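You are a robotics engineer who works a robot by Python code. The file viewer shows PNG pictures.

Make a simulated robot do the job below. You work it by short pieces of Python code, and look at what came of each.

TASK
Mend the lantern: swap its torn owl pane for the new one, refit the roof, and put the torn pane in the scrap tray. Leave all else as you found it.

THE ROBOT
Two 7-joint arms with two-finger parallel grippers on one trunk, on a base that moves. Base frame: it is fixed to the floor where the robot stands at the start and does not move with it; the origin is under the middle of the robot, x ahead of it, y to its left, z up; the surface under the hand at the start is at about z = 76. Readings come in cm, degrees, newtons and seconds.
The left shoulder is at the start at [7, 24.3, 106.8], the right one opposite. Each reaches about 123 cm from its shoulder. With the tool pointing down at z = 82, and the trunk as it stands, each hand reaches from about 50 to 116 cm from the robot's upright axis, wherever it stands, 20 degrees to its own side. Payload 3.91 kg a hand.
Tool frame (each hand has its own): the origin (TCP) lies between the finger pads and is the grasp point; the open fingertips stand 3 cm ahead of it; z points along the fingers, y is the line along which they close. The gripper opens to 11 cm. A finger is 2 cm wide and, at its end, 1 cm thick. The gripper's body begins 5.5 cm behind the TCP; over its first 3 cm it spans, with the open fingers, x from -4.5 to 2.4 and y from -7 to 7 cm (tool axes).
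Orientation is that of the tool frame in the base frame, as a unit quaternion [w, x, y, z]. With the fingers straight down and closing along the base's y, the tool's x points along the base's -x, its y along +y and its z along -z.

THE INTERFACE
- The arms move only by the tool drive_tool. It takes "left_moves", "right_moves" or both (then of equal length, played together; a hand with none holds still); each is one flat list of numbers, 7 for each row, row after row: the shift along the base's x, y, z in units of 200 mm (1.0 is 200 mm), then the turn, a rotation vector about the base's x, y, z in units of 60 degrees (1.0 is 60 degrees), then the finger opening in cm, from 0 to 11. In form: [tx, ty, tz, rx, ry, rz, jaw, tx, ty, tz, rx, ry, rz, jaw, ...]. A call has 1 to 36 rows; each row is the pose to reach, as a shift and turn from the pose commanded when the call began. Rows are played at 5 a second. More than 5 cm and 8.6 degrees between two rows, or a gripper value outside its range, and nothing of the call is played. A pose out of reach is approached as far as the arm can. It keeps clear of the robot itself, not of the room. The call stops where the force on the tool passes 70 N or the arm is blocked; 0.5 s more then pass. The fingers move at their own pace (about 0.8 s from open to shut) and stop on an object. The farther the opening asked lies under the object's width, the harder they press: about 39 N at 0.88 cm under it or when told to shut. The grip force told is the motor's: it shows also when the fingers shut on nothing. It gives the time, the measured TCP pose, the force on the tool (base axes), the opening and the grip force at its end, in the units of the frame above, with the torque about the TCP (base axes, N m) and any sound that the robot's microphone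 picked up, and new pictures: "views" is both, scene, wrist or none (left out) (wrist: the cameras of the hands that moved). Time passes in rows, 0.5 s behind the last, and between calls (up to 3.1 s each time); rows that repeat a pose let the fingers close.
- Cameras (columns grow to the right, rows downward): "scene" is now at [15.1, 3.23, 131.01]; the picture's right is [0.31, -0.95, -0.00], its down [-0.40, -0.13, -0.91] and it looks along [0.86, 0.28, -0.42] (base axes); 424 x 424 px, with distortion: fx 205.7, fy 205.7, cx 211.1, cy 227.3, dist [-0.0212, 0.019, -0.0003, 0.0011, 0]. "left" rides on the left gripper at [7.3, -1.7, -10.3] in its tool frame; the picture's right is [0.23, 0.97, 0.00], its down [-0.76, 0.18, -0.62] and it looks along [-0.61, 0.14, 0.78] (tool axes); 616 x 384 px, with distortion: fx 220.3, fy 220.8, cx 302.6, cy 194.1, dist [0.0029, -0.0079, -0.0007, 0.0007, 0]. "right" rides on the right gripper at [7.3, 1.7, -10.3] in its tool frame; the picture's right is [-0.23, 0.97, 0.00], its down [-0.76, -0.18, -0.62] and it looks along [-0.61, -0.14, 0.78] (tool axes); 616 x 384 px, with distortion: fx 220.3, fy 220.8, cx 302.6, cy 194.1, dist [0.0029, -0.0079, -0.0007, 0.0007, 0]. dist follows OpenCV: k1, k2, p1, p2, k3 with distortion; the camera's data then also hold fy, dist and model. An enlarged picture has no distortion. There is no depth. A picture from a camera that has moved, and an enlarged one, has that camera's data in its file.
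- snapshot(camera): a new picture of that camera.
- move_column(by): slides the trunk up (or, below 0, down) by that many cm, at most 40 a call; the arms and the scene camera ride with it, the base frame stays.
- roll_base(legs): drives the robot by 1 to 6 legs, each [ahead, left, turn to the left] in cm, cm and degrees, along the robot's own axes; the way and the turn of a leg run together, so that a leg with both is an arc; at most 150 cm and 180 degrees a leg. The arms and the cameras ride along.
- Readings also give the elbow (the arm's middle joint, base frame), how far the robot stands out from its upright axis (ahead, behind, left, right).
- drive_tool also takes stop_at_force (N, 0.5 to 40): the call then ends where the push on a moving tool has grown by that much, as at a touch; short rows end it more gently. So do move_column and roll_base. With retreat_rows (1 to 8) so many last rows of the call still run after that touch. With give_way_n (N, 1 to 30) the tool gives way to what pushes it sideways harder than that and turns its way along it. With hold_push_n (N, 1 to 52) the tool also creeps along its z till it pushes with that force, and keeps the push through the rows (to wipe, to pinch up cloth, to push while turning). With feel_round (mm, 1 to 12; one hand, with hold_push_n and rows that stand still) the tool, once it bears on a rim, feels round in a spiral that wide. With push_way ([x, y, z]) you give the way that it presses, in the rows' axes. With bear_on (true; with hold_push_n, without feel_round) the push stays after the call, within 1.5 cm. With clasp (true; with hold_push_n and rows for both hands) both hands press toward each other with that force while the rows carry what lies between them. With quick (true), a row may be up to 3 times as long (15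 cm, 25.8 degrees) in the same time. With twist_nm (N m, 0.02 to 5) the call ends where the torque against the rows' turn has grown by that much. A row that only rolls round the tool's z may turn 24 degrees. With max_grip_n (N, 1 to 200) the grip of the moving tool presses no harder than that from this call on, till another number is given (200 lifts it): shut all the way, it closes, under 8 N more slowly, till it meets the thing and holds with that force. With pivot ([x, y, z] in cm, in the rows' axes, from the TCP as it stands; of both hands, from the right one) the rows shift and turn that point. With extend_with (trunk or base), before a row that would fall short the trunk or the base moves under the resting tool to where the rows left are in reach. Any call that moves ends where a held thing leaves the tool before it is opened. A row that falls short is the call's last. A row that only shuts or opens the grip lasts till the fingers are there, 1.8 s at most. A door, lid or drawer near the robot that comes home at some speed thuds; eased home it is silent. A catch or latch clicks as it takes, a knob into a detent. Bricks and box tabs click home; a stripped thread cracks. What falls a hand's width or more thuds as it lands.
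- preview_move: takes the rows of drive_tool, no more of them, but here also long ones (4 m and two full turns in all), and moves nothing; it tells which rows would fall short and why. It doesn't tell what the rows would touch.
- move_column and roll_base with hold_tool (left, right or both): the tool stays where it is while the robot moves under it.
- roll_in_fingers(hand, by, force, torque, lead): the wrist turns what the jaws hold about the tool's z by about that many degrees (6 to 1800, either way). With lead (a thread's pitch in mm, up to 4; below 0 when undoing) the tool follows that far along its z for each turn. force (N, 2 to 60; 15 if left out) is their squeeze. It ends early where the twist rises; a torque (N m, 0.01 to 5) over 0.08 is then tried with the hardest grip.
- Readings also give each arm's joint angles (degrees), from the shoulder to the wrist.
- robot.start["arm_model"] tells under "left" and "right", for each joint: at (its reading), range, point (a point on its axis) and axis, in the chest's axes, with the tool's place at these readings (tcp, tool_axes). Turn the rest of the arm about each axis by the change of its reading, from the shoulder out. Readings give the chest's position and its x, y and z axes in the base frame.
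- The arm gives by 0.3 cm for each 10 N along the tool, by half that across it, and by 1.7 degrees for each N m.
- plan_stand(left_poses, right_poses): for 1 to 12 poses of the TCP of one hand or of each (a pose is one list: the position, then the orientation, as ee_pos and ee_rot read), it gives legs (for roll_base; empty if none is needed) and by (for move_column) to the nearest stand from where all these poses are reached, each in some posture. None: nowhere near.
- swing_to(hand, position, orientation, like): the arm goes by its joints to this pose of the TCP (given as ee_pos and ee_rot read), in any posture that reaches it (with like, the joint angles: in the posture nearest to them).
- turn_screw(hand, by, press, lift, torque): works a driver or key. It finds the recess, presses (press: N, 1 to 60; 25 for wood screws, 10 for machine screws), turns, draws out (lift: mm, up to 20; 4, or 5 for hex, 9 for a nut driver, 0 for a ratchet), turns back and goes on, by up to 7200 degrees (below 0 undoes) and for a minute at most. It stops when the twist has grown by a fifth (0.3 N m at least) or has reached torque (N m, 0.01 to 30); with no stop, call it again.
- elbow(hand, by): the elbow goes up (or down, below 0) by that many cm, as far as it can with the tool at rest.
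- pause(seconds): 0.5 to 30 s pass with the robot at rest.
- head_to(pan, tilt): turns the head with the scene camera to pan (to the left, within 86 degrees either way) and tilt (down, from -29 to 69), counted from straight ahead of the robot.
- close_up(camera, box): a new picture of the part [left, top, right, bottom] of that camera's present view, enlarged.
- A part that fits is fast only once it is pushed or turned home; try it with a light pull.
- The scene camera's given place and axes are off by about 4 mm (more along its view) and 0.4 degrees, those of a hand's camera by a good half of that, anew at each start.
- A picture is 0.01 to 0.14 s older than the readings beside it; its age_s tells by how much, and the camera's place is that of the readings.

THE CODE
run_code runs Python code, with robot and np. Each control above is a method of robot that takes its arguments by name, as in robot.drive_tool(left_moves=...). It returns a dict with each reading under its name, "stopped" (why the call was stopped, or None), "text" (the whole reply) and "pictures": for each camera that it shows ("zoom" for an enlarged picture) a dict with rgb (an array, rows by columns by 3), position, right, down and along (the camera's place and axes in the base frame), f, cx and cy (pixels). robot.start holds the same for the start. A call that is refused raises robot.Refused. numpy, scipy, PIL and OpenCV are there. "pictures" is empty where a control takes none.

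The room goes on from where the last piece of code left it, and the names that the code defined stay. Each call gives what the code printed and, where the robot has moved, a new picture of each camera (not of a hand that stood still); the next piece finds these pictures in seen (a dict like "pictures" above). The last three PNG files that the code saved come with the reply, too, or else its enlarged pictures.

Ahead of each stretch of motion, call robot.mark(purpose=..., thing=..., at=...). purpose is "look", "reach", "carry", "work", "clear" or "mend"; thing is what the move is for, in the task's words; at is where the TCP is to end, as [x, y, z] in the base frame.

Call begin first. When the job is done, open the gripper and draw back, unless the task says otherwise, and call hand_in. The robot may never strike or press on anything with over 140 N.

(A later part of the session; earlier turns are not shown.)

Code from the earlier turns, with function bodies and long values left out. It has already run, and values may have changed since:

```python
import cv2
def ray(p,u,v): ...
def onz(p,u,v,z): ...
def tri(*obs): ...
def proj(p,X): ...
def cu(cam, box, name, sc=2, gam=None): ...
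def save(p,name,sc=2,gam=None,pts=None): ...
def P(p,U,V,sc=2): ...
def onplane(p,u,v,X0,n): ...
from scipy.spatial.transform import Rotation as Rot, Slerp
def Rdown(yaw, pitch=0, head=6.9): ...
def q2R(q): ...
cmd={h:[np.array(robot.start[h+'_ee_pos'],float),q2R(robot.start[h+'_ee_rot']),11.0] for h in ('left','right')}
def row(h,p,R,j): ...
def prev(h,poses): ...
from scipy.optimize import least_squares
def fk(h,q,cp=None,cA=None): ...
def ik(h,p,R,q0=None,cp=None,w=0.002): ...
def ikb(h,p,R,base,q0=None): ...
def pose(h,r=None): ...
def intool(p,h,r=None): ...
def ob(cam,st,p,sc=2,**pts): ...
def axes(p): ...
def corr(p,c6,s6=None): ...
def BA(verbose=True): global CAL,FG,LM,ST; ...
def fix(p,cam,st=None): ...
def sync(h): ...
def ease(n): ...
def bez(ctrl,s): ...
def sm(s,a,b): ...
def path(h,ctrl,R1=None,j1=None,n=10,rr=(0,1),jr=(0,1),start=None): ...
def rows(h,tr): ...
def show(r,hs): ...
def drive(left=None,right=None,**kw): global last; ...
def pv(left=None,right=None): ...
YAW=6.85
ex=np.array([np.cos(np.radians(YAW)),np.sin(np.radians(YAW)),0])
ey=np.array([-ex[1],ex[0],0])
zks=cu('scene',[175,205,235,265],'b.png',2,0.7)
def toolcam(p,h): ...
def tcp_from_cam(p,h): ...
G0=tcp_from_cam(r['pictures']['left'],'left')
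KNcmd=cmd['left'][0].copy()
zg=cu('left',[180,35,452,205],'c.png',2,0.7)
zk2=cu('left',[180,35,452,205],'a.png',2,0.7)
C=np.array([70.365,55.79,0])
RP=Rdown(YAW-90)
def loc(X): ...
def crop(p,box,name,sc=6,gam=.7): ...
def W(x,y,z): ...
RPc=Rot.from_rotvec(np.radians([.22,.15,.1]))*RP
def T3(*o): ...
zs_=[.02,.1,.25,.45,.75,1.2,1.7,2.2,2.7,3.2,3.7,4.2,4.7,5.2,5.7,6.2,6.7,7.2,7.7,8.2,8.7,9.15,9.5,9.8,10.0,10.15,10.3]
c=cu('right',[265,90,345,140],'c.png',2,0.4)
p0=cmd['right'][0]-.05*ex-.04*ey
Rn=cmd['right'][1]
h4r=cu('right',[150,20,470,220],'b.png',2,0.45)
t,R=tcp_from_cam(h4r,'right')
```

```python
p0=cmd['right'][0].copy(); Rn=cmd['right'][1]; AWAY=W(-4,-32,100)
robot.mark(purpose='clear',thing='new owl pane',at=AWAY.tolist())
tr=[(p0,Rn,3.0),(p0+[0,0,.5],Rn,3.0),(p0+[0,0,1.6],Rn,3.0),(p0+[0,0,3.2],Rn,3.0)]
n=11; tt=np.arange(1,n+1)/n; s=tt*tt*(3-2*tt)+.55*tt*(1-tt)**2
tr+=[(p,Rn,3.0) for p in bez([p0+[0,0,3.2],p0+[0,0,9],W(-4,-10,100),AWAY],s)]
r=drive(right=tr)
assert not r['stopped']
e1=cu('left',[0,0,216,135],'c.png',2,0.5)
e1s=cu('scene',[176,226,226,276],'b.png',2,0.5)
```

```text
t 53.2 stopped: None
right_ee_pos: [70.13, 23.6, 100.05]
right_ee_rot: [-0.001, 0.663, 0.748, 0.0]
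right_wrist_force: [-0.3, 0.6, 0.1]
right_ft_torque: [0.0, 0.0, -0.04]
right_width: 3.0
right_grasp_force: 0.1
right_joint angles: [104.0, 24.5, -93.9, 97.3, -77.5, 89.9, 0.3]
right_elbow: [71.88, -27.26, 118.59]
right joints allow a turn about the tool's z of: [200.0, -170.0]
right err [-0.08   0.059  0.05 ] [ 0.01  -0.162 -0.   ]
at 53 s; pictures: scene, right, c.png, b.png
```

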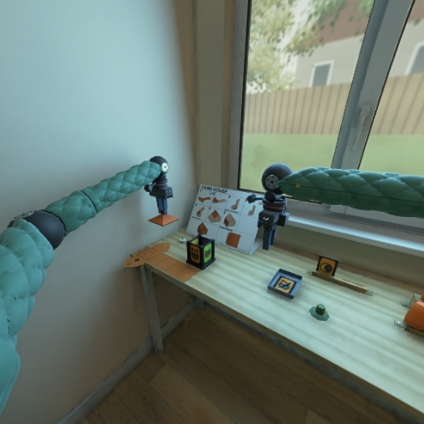

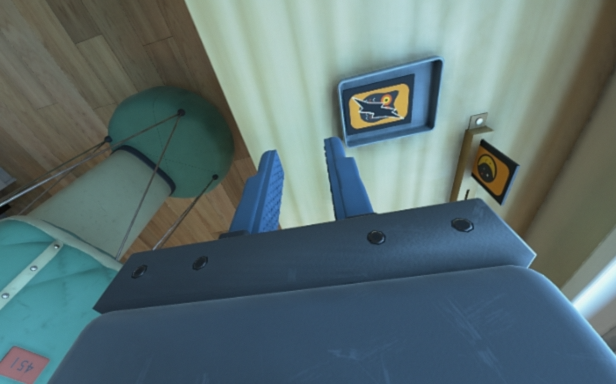

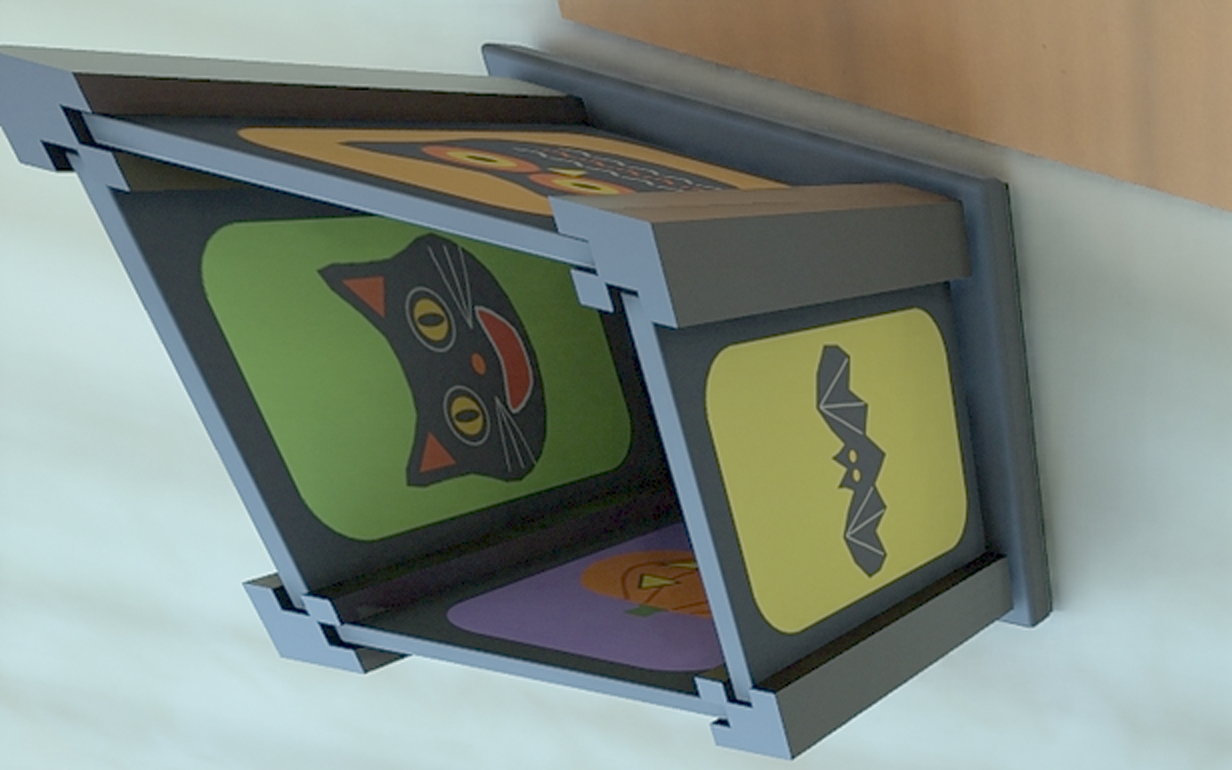

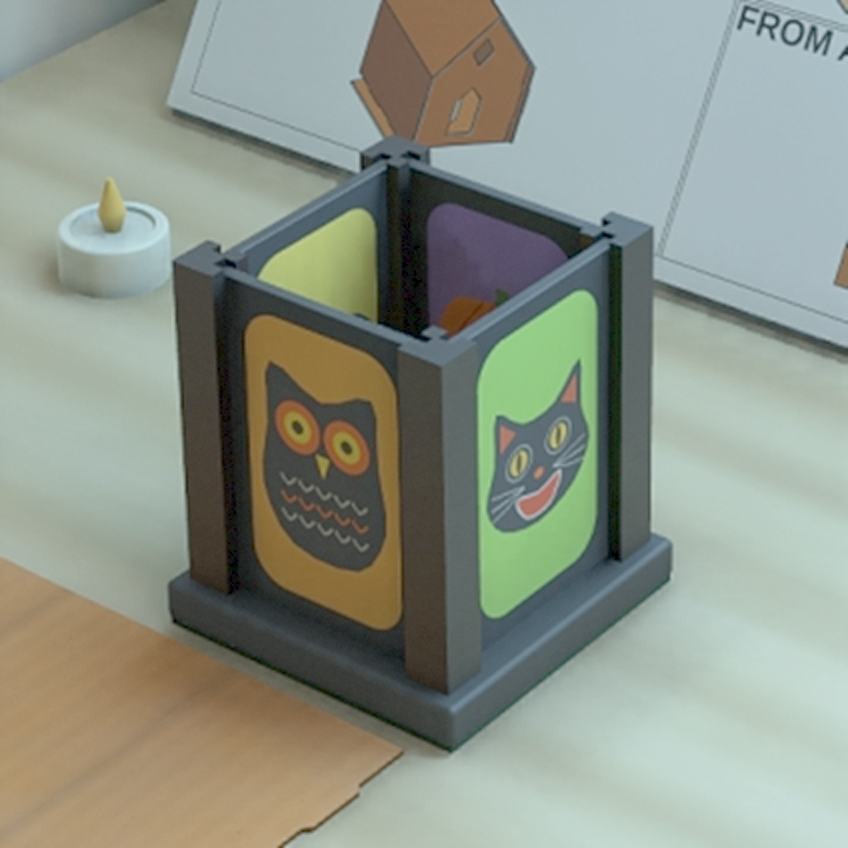

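```python
robot.mark(purpose='carry',thing='lantern roof',at=KNcmd.tolist())
H=KNcmd+[0,0,2.0]
r=drive(left=path('left',[H+[0,2,4],H+[0,0,3.5],H],n=11))
k1=cu('left',[180,35,452,205],'a.png',2,0.7)
k1s=cu('scene',[168,212,232,276],'b.png',2,0.6)
t,R=tcp_from_cam(k1,'left'); print(t,np.degrees((R*Rdown(YAW).inv()).as_rotvec()),'grasp',G0[0],'lifted',tcp_from_cam(zk2,'left')[0])
```

```text
t 56.0 stopped: None
left_ee_pos: [70.24, 55.73, 95.06]
left_ee_rot: [0.001, -0.062, 0.998, 0.001]
left_wrist_force: [-0.3, 0.2, -0.5]
left_ft_torque: [0.0, -0.01, -0.02]
left_width: 2.22
left_grasp_force: 22.3
left_joint angles: [85.5, 44.9, -73.8, 84.1, 84.9, -102.0, 20.3]
left_elbow: [20.46, 62.88, 104.43]
left joints allow a turn about the tool's z of: [190.0, -150.0]
left err [-0.13 -0.08 -0.07] [ 0.121 -0.108  0.26 ]
[70.325 55.74  95.028] [-0.002 -0.068 -0.014] grasp [70.267 55.781 93.291] lifted [70.304 55.655 95.721]
at 56 s; pictures: scene, left, a.png, b.png
```

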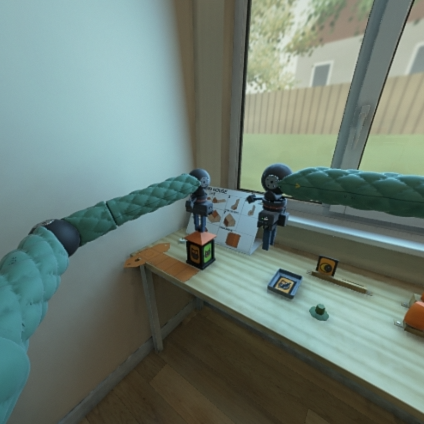

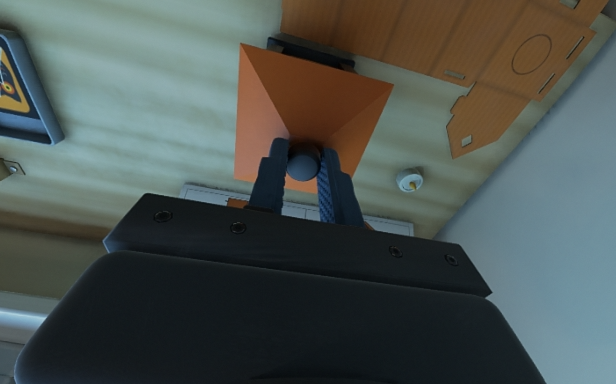

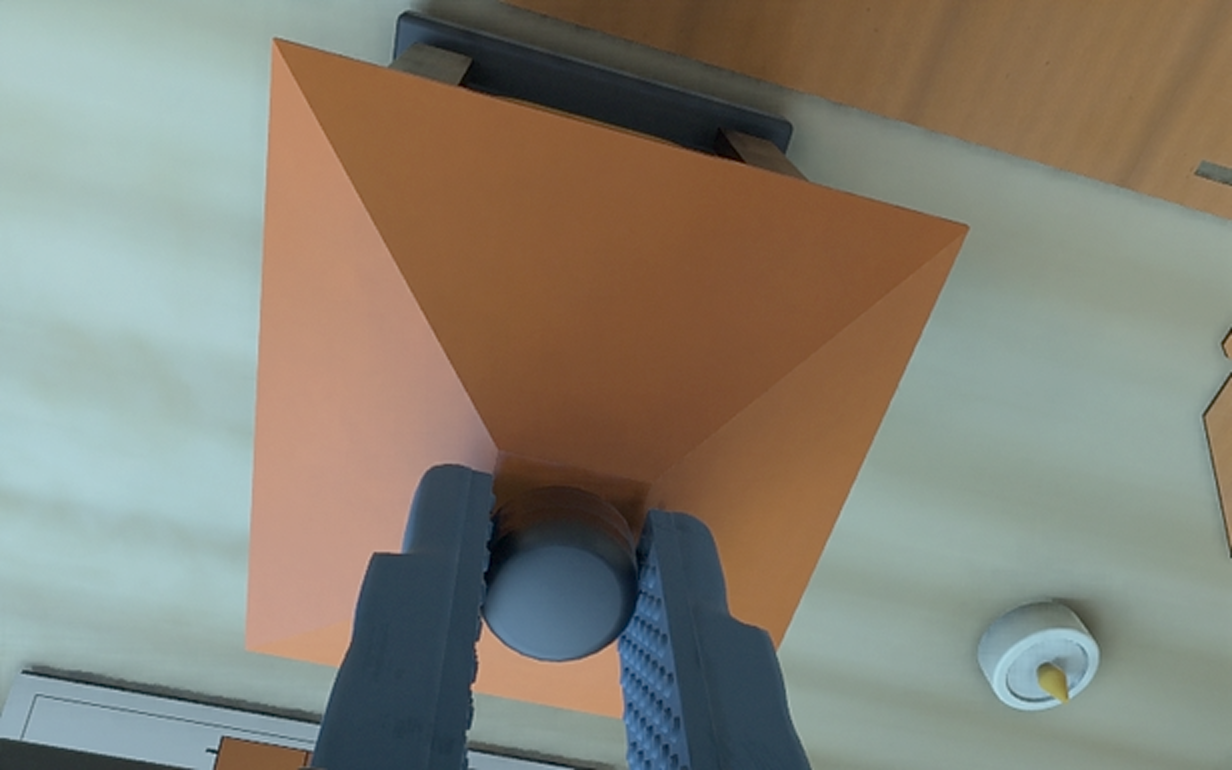

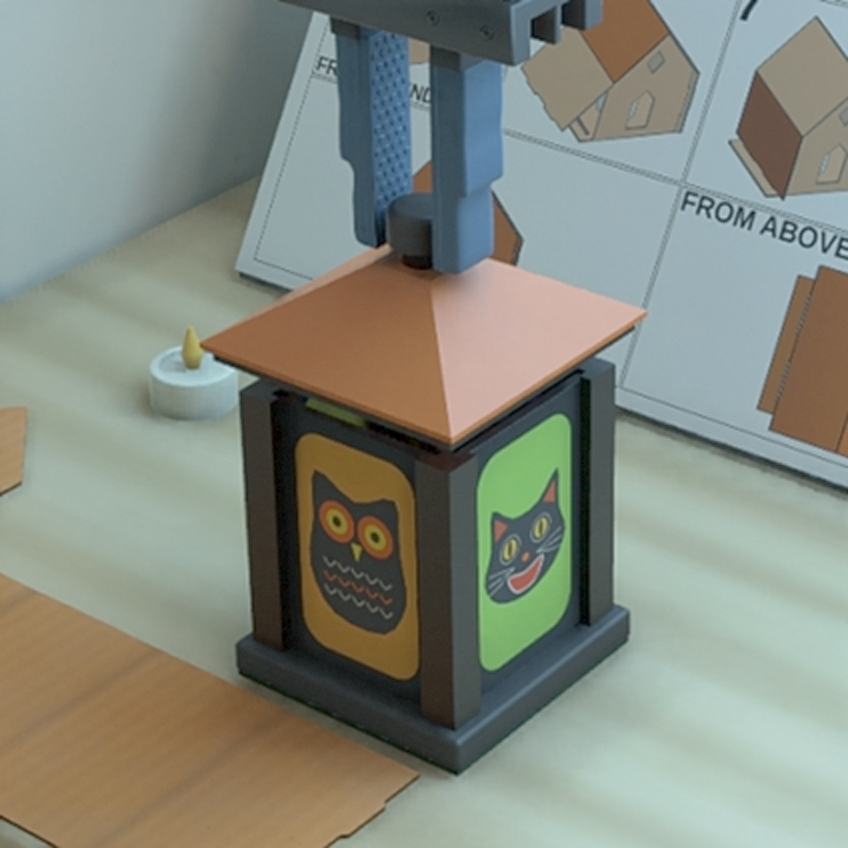

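```python
def relpose(pa,pb,feats):
    ga=cv2.cvtColor(pa['rgb'],cv2.COLOR_RGB2GRAY);gb=cv2.cvtColor(pb['rgb'],cv2.COLOR_RGB2GRAY)
    a=np.array([[f[0][0]/2-.25,f[0][1]/2-.25] for f in feats],np.float32); b=np.array([[f[1][0]/2-.25,f[1][1]/2-.25] for f in feats],np.float32)
    b2,st,_=cv2.calcOpticalFlowPyrLK(ga,gb,a.copy(),b.copy(),winSize=(11,11),maxLevel=0,flags=cv2.OPTFLOW_USE_INITIAL_FLOW)
    A=fix(pa,'left'); X=np.array([onz(A,*a[i],f[2]) for i,f in enumerate(feats)])
    def f(x):
        q=dict(A); q['position']=A['position']+x[:3]; R=Rot.from_rotvec(np.radians(x[3:]))
        piv=C+[0,0,87.2]; q['position']=piv+R.apply(A['position']-piv)+x[:3]
        for k in('right','down','along'): q[k]=R.apply(A[k])
        return np.r_[(proj(q,X)-b2).ravel()/.3,x[3:]/.15]
    s=least_squares(f,np.zeros(6),loss='soft_l1'); print((b2-b).round(1).tolist()); print(s.x,s.fun.round(1)); return s.x
d=relpose(zg,k1,[((397,14),(404,13),77.2),((806,132),(792,123),77.2),((467,63),(472,58),77.3),((410,48),(419,44),77.3),((1078,712),(1054,684),78.8),((5,700),(23,670),76.3)])
ZS=fix(k1s,'scene'); Z0_=fix(zks,'scene',2)
print('now roof',[loc(onz(*P(ZS,*uv),87.45+d[2])) for uv in [(201,344),(451,441),(647,313)]],'base',loc(onz(*P(ZS,457,773),76.03)))
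print('was roof',[loc(onz(*P(Z0_,*uv),87.45)) for uv in [(118,515),(384,619),(592,481)]])
```

```text
[[1.2999999523162842, -0.699999988079071], [-0.10000000149011612, 0.800000011920929], [0.20000000298023224, -0.4000000059604645], [0.6000000238418579, -0.5], [0.699999988079071, 0.4000000059604645], [1.2999999523162842, 0.800000011920929]]
[-0.056  0.025  1.725 -0.208  0.057  0.142] [ 0.5 -0.1  0.6 -0.4  0.1  1.1 -2.   1.   0.6 -1.1 -1.2 -0.8 -1.4  0.4
  0.9]
now roof [array([-5.613,  5.076, 89.175]), array([-5.674, -5.477, 89.175]), array([ 4.922, -5.429, 89.175])] base [-5.017 -4.918 76.03 ]
was roof [array([-5.53 ,  5.145, 87.45 ]), array([-5.493, -5.401, 87.45 ]), array([ 5.051, -5.43 , 87.45 ])]
at 56 s; pictures: none, as the robot has not moved
```

```python
p0=cmd['left'][0]+[.03,0,0]; Rn=cmd['left'][1]
robot.mark(purpose='work',thing='lantern roof',at=(p0-[0,0,1.75]).tolist())
r=drive(left=[(p0-[0,0,z],Rn,0) for z in (.2,.55,.9,1.15,1.35,1.5,1.65,1.8,1.92,2.04,2.16,2.28)],stop_at_force=12)
k2=cu('left',[180,35,452,205],'a.png',2,0.7)
k2s=cu('scene',[175,205,235,265],'b.png',2,0.7)
t,R=tcp_from_cam(k2,'left'); print(t,np.degrees((R*Rdown(YAW).inv()).as_rotvec()),'grasp',G0[0])
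```

```text
t 58.6 stopped: None
left_ee_pos: [70.12, 55.64, 93.44]
left_ee_rot: [0.004, -0.059, 0.998, 0.0]
left_wrist_force: [3.6, 0.9, 9.2]
left_ft_torque: [0.07, -0.12, -0.06]
left_width: 2.22
left_grasp_force: 22.7
left_joint angles: [84.3, 45.1, -73.8, 84.5, 84.1, -100.8, 20.2]
left_elbow: [20.3, 62.94, 103.89]
left joints allow a turn about the tool's z of: [190.0, -150.0]
left err [-0.28 -0.17  0.59] [ 0.027 -0.458 -0.083]
[70.209 55.785 93.439] [ 0.155 -0.417 -0.039] grasp [70.267 55.781 93.291]
at 59 s; pictures: scene, left, a.png, b.png
```

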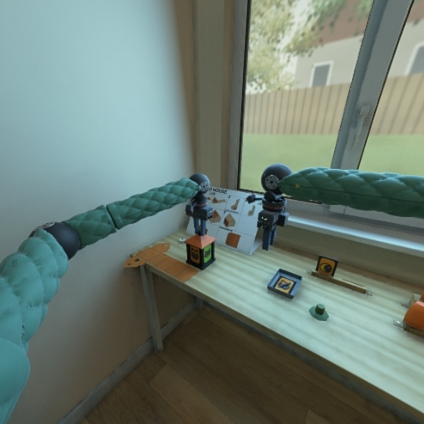

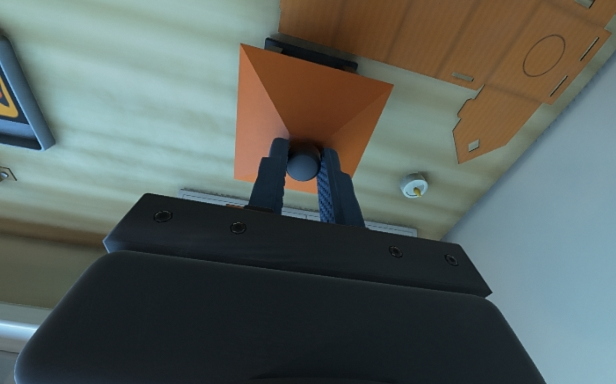

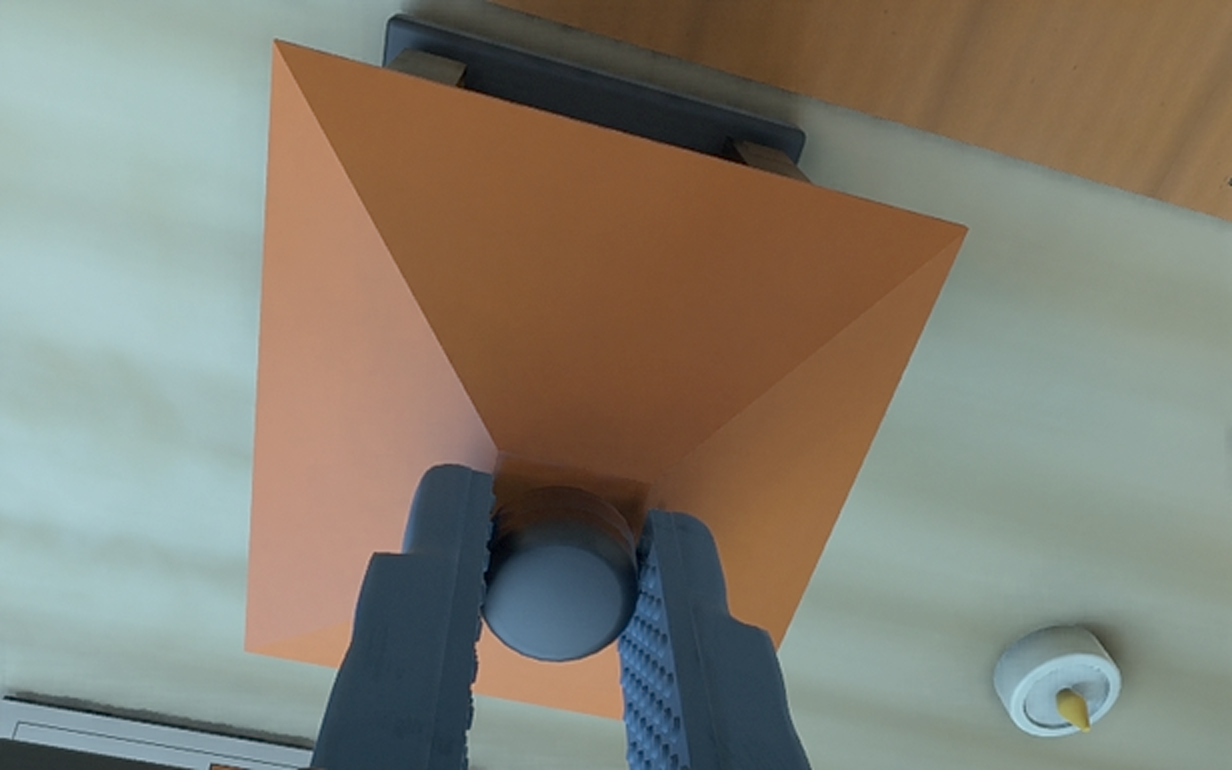

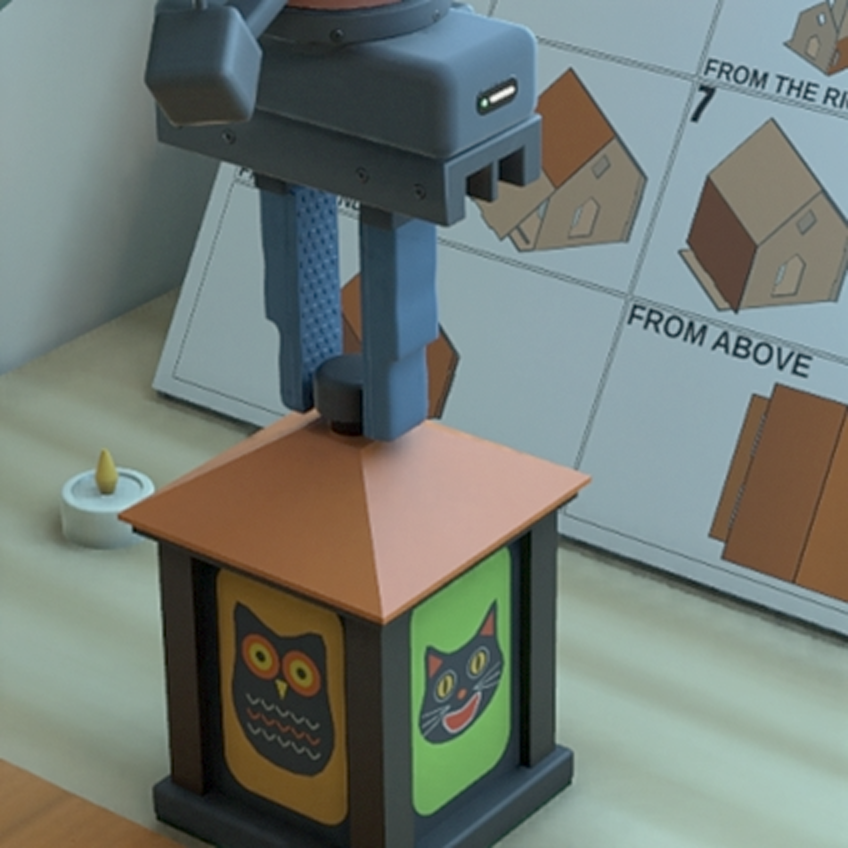

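```python
p0=cmd['left'][0].copy(); Rn=Rot.from_rotvec(np.radians([-.1,.3,0]))*cmd['left'][1]
r=drive(left=path('left',[p0+[.2,.04,-.5]],Rn,n=5),stop_at_force=14)
k3=cu('left',[180,35,452,205],'a.png',2,0.7)
k3s=cu('scene',[175,205,235,265],'b.png',2,0.7)
t,R=tcp_from_cam(k3,'left'); print(t,np.degrees((R*Rdown(YAW).inv()).as_rotvec()),'grasp',G0[0])
```

```text
t 59.9 stopped: None
left_ee_pos: [70.32, 55.63, 93.28]
left_ee_rot: [-0.001, -0.059, 0.998, -0.002]
left_wrist_force: [-3.9, -3.7, 18.3]
left_ft_torque: [-0.09, 0.1, -0.01]
left_width: 2.23
left_grasp_force: 23.3
left_joint angles: [84.1, 44.6, -73.9, 83.5, 84.3, -101.2, 19.8]
left_elbow: [21.08, 62.43, 103.23]
left joints allow a turn about the tool's z of: [190.0, -150.0]
heard: snap
left err [-0.28 -0.22  0.93] [-0.136 -0.199 -0.083]
[70.279 55.794 93.225] [-0.201  0.211 -0.094] grasp [70.267 55.781 93.291]
at 60 s; pictures: scene, a.png, b.png
```

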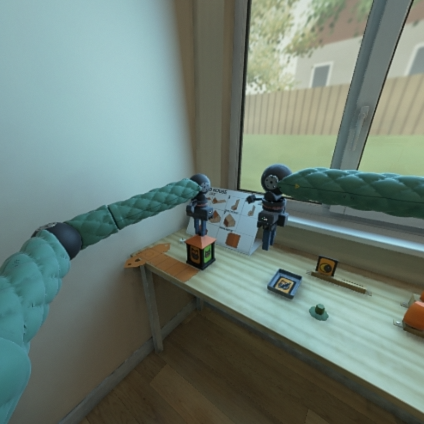

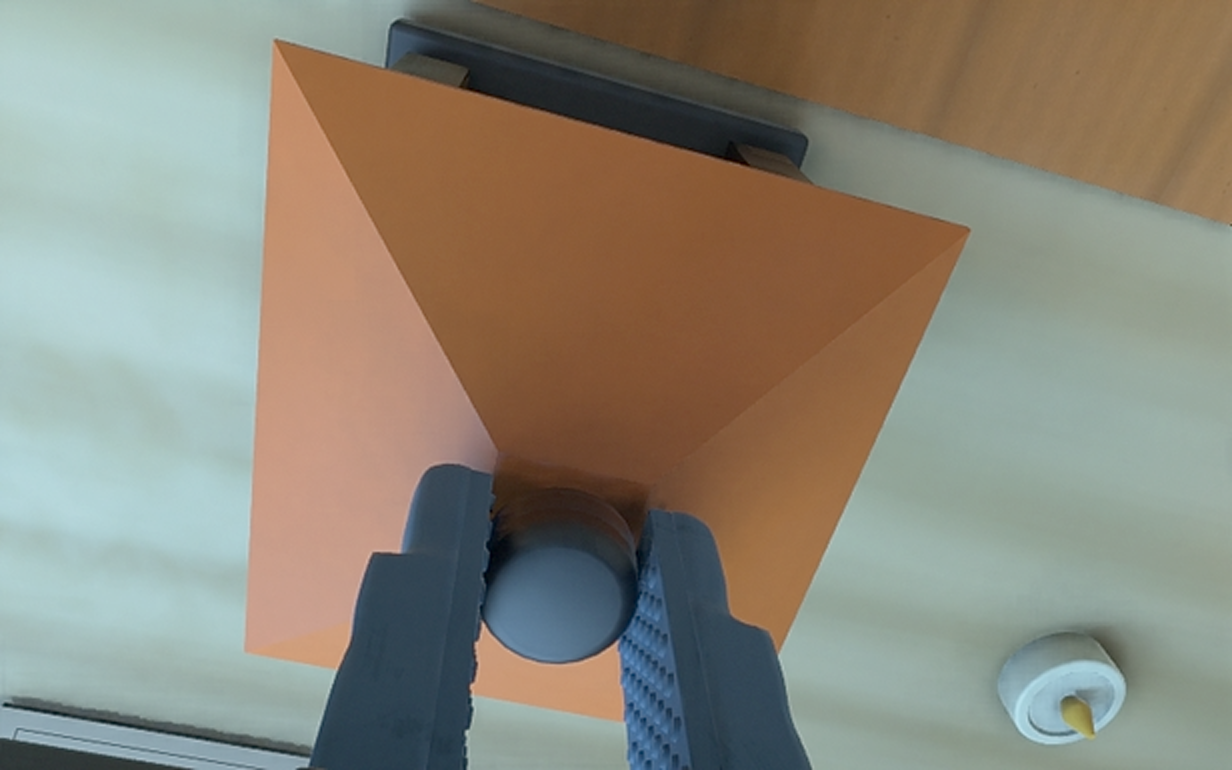

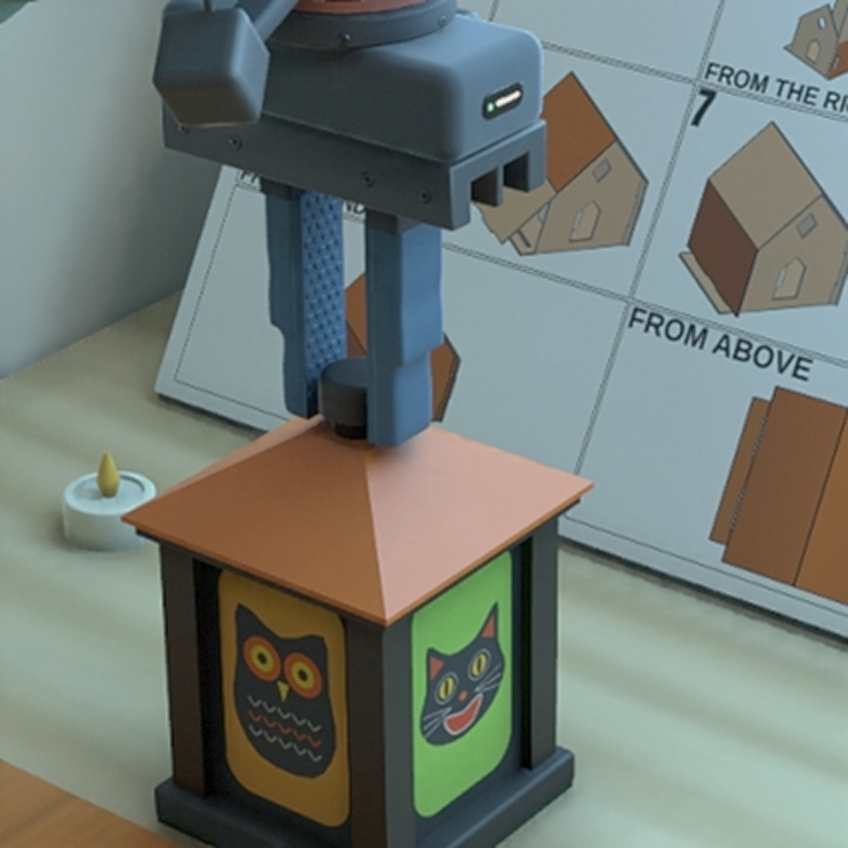

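```python
PULL=np.array([70.42,55.82,93.24])
robot.mark(purpose='work',thing='lantern roof',at=PULL.tolist())
tr=path('left',[PULL],Rot.from_rotvec(np.radians([0,.1,0]))*Rdown(YAW),n=5); tr+=[tr[-1]]*3
r=drive(left=tr)
k4=cu('left',[180,35,452,205],'a.png',2,0.7)
k4s=cu('scene',[175,205,235,265],'b.png',2,0.7)
t,R=tcp_from_cam(k4,'left'); print(t,np.degrees((R*Rdown(YAW).inv()).as_rotvec()))
```

```text
t 61.6 stopped: None
left_ee_pos: [70.28, 55.62, 93.25]
left_ee_rot: [0.002, -0.059, 0.998, -0.001]
left_wrist_force: [3.2, 0.6, -3.0]
left_mean force: [2.68, 0.54, -1.51]
left_ft_torque: [-0.11, -0.13, 0.01]
left_width: 2.22
left_grasp_force: 22.3
left_joint angles: [84.1, 45.0, -73.7, 84.4, 84.1, -101.0, 20.2]
left_elbow: [20.69, 62.64, 103.47]
left joints allow a turn about the tool's z of: [190.0, -150.0]
left err [-0.14 -0.2   0.01] [-0.101 -0.336 -0.083]
[70.251 55.827 93.214] [-0.087 -0.141 -0.078]
at 62 s; pictures: scene, a.png, b.png
```

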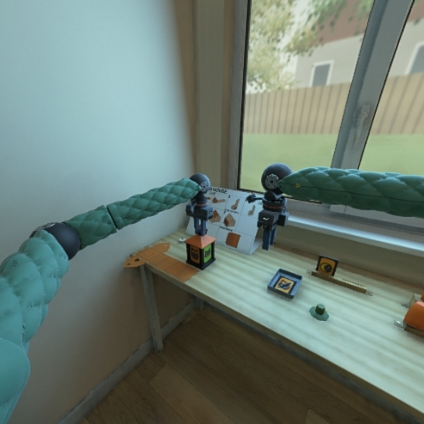

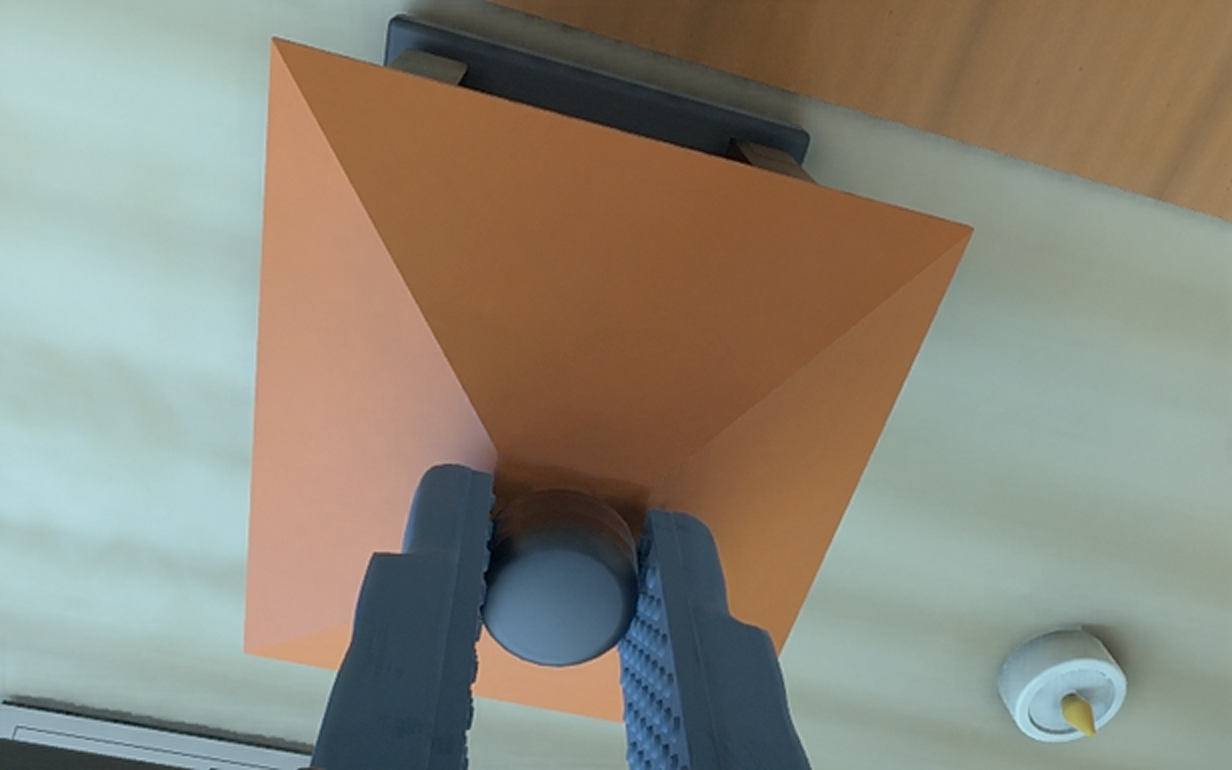

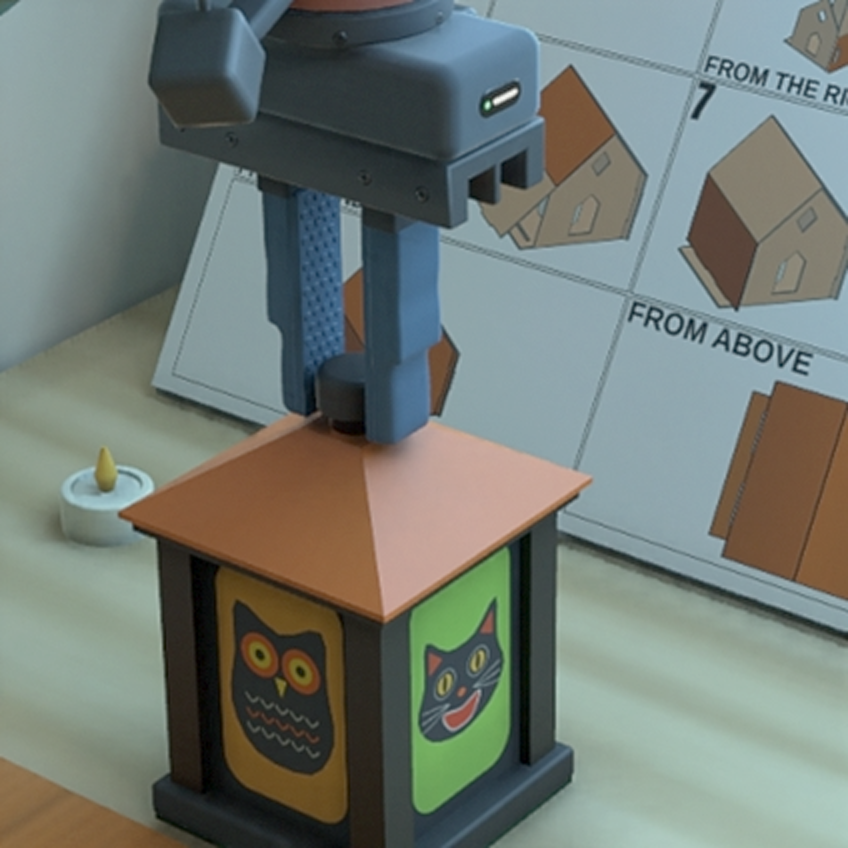

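```python
p0=cmd['left'][0].copy(); Rn=cmd['left'][1]; END=p0+[-3,0,11]
robot.mark(purpose='clear',thing='lantern roof',at=END.tolist())
r=drive(left=[(p0,Rn,5.0)]+path('left',[p0+[0,0,6],END],n=7,start=(p0,Rn,5.0)))
f1=cu('scene',[170,218,230,278],'a.png',2,0.6)
f2=cu('left',[180,20,452,190],'b.png',2,0.7)
f3=cu('scene',[110,170,424,380],'c.png',3,0.8)
```

```text
t 64.1 stopped: None
left_ee_pos: [67.07, 55.87, 104.2]
left_ee_rot: [0.001, -0.059, 0.998, -0.002]
left_wrist_force: [0.1, 0.9, 1.0]
left_ft_torque: [-0.02, 0.01, 0.0]
left_width: 4.96
left_grasp_force: 0.1
left_joint angles: [93.4, 47.2, -76.0, 86.1, 90.9, -106.0, 21.3]
left_elbow: [18.55, 63.72, 110.12]
left joints allow a turn about the tool's z of: [190.0, -150.0]
left err [-0.35  0.05 -0.04] [-0.222 -0.228 -0.083]
at 64 s; pictures: scene, left, a.png, b.png, c.png
```

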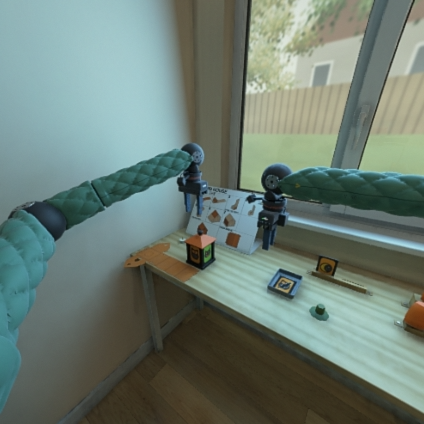

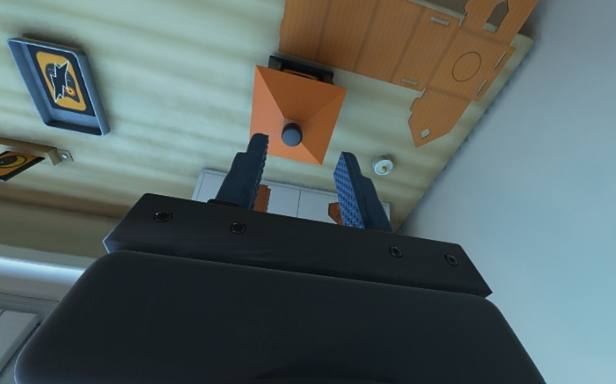

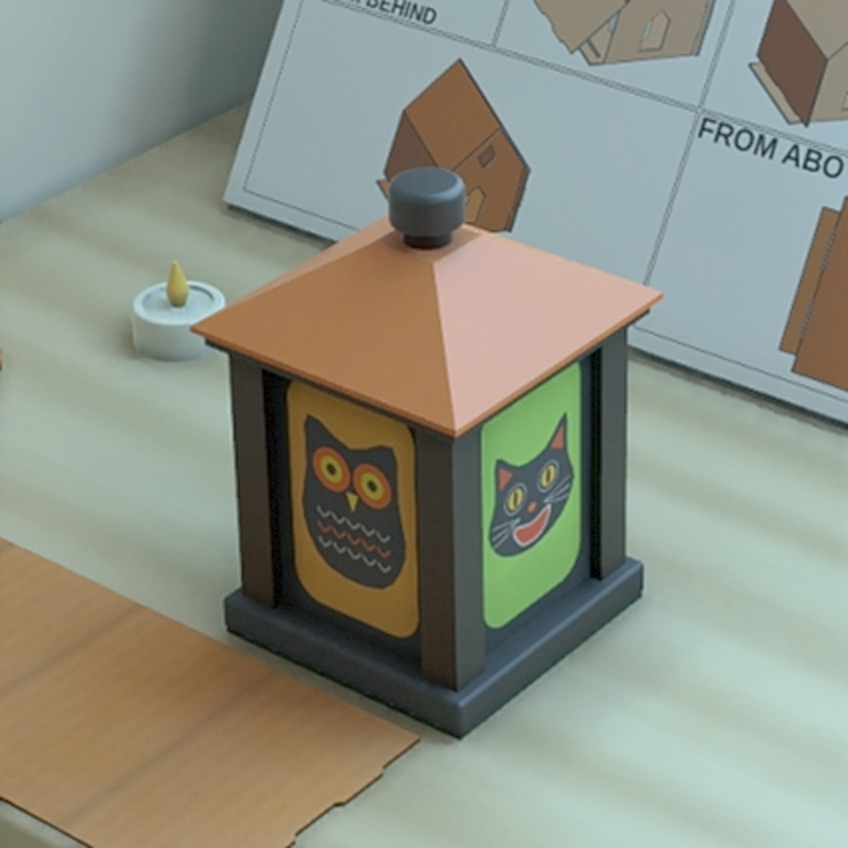

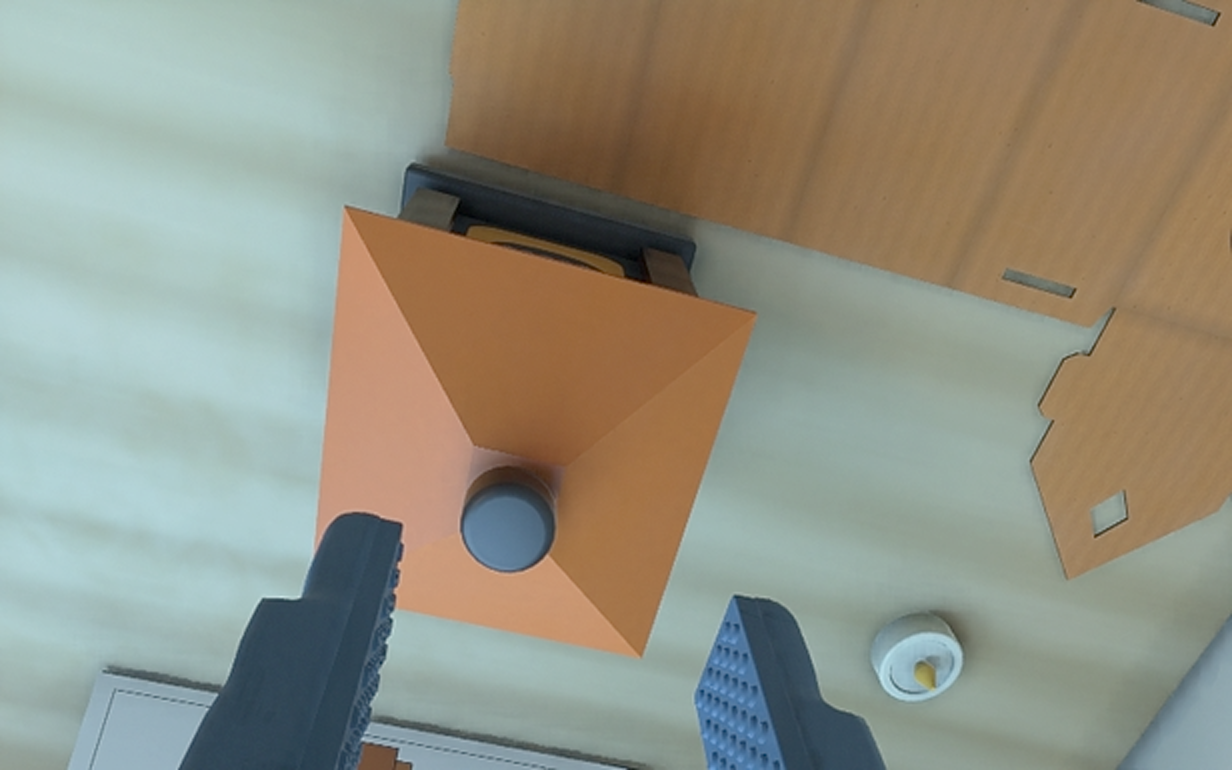

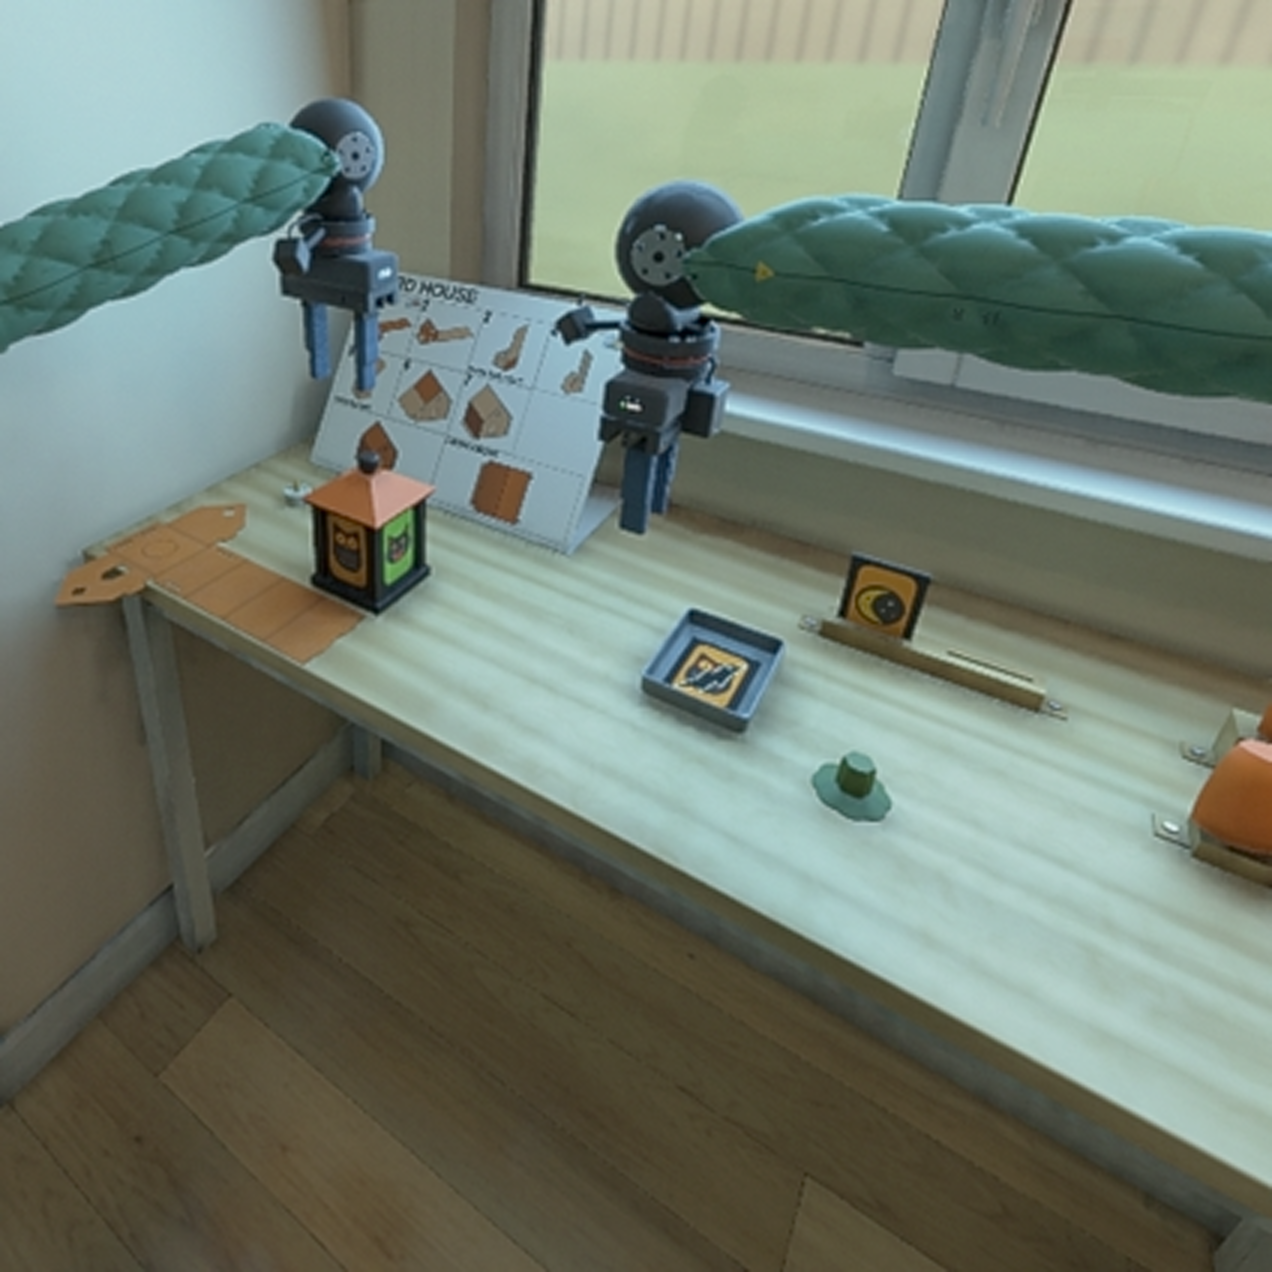

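Request:
hand_in()

```text
Handed in.
```

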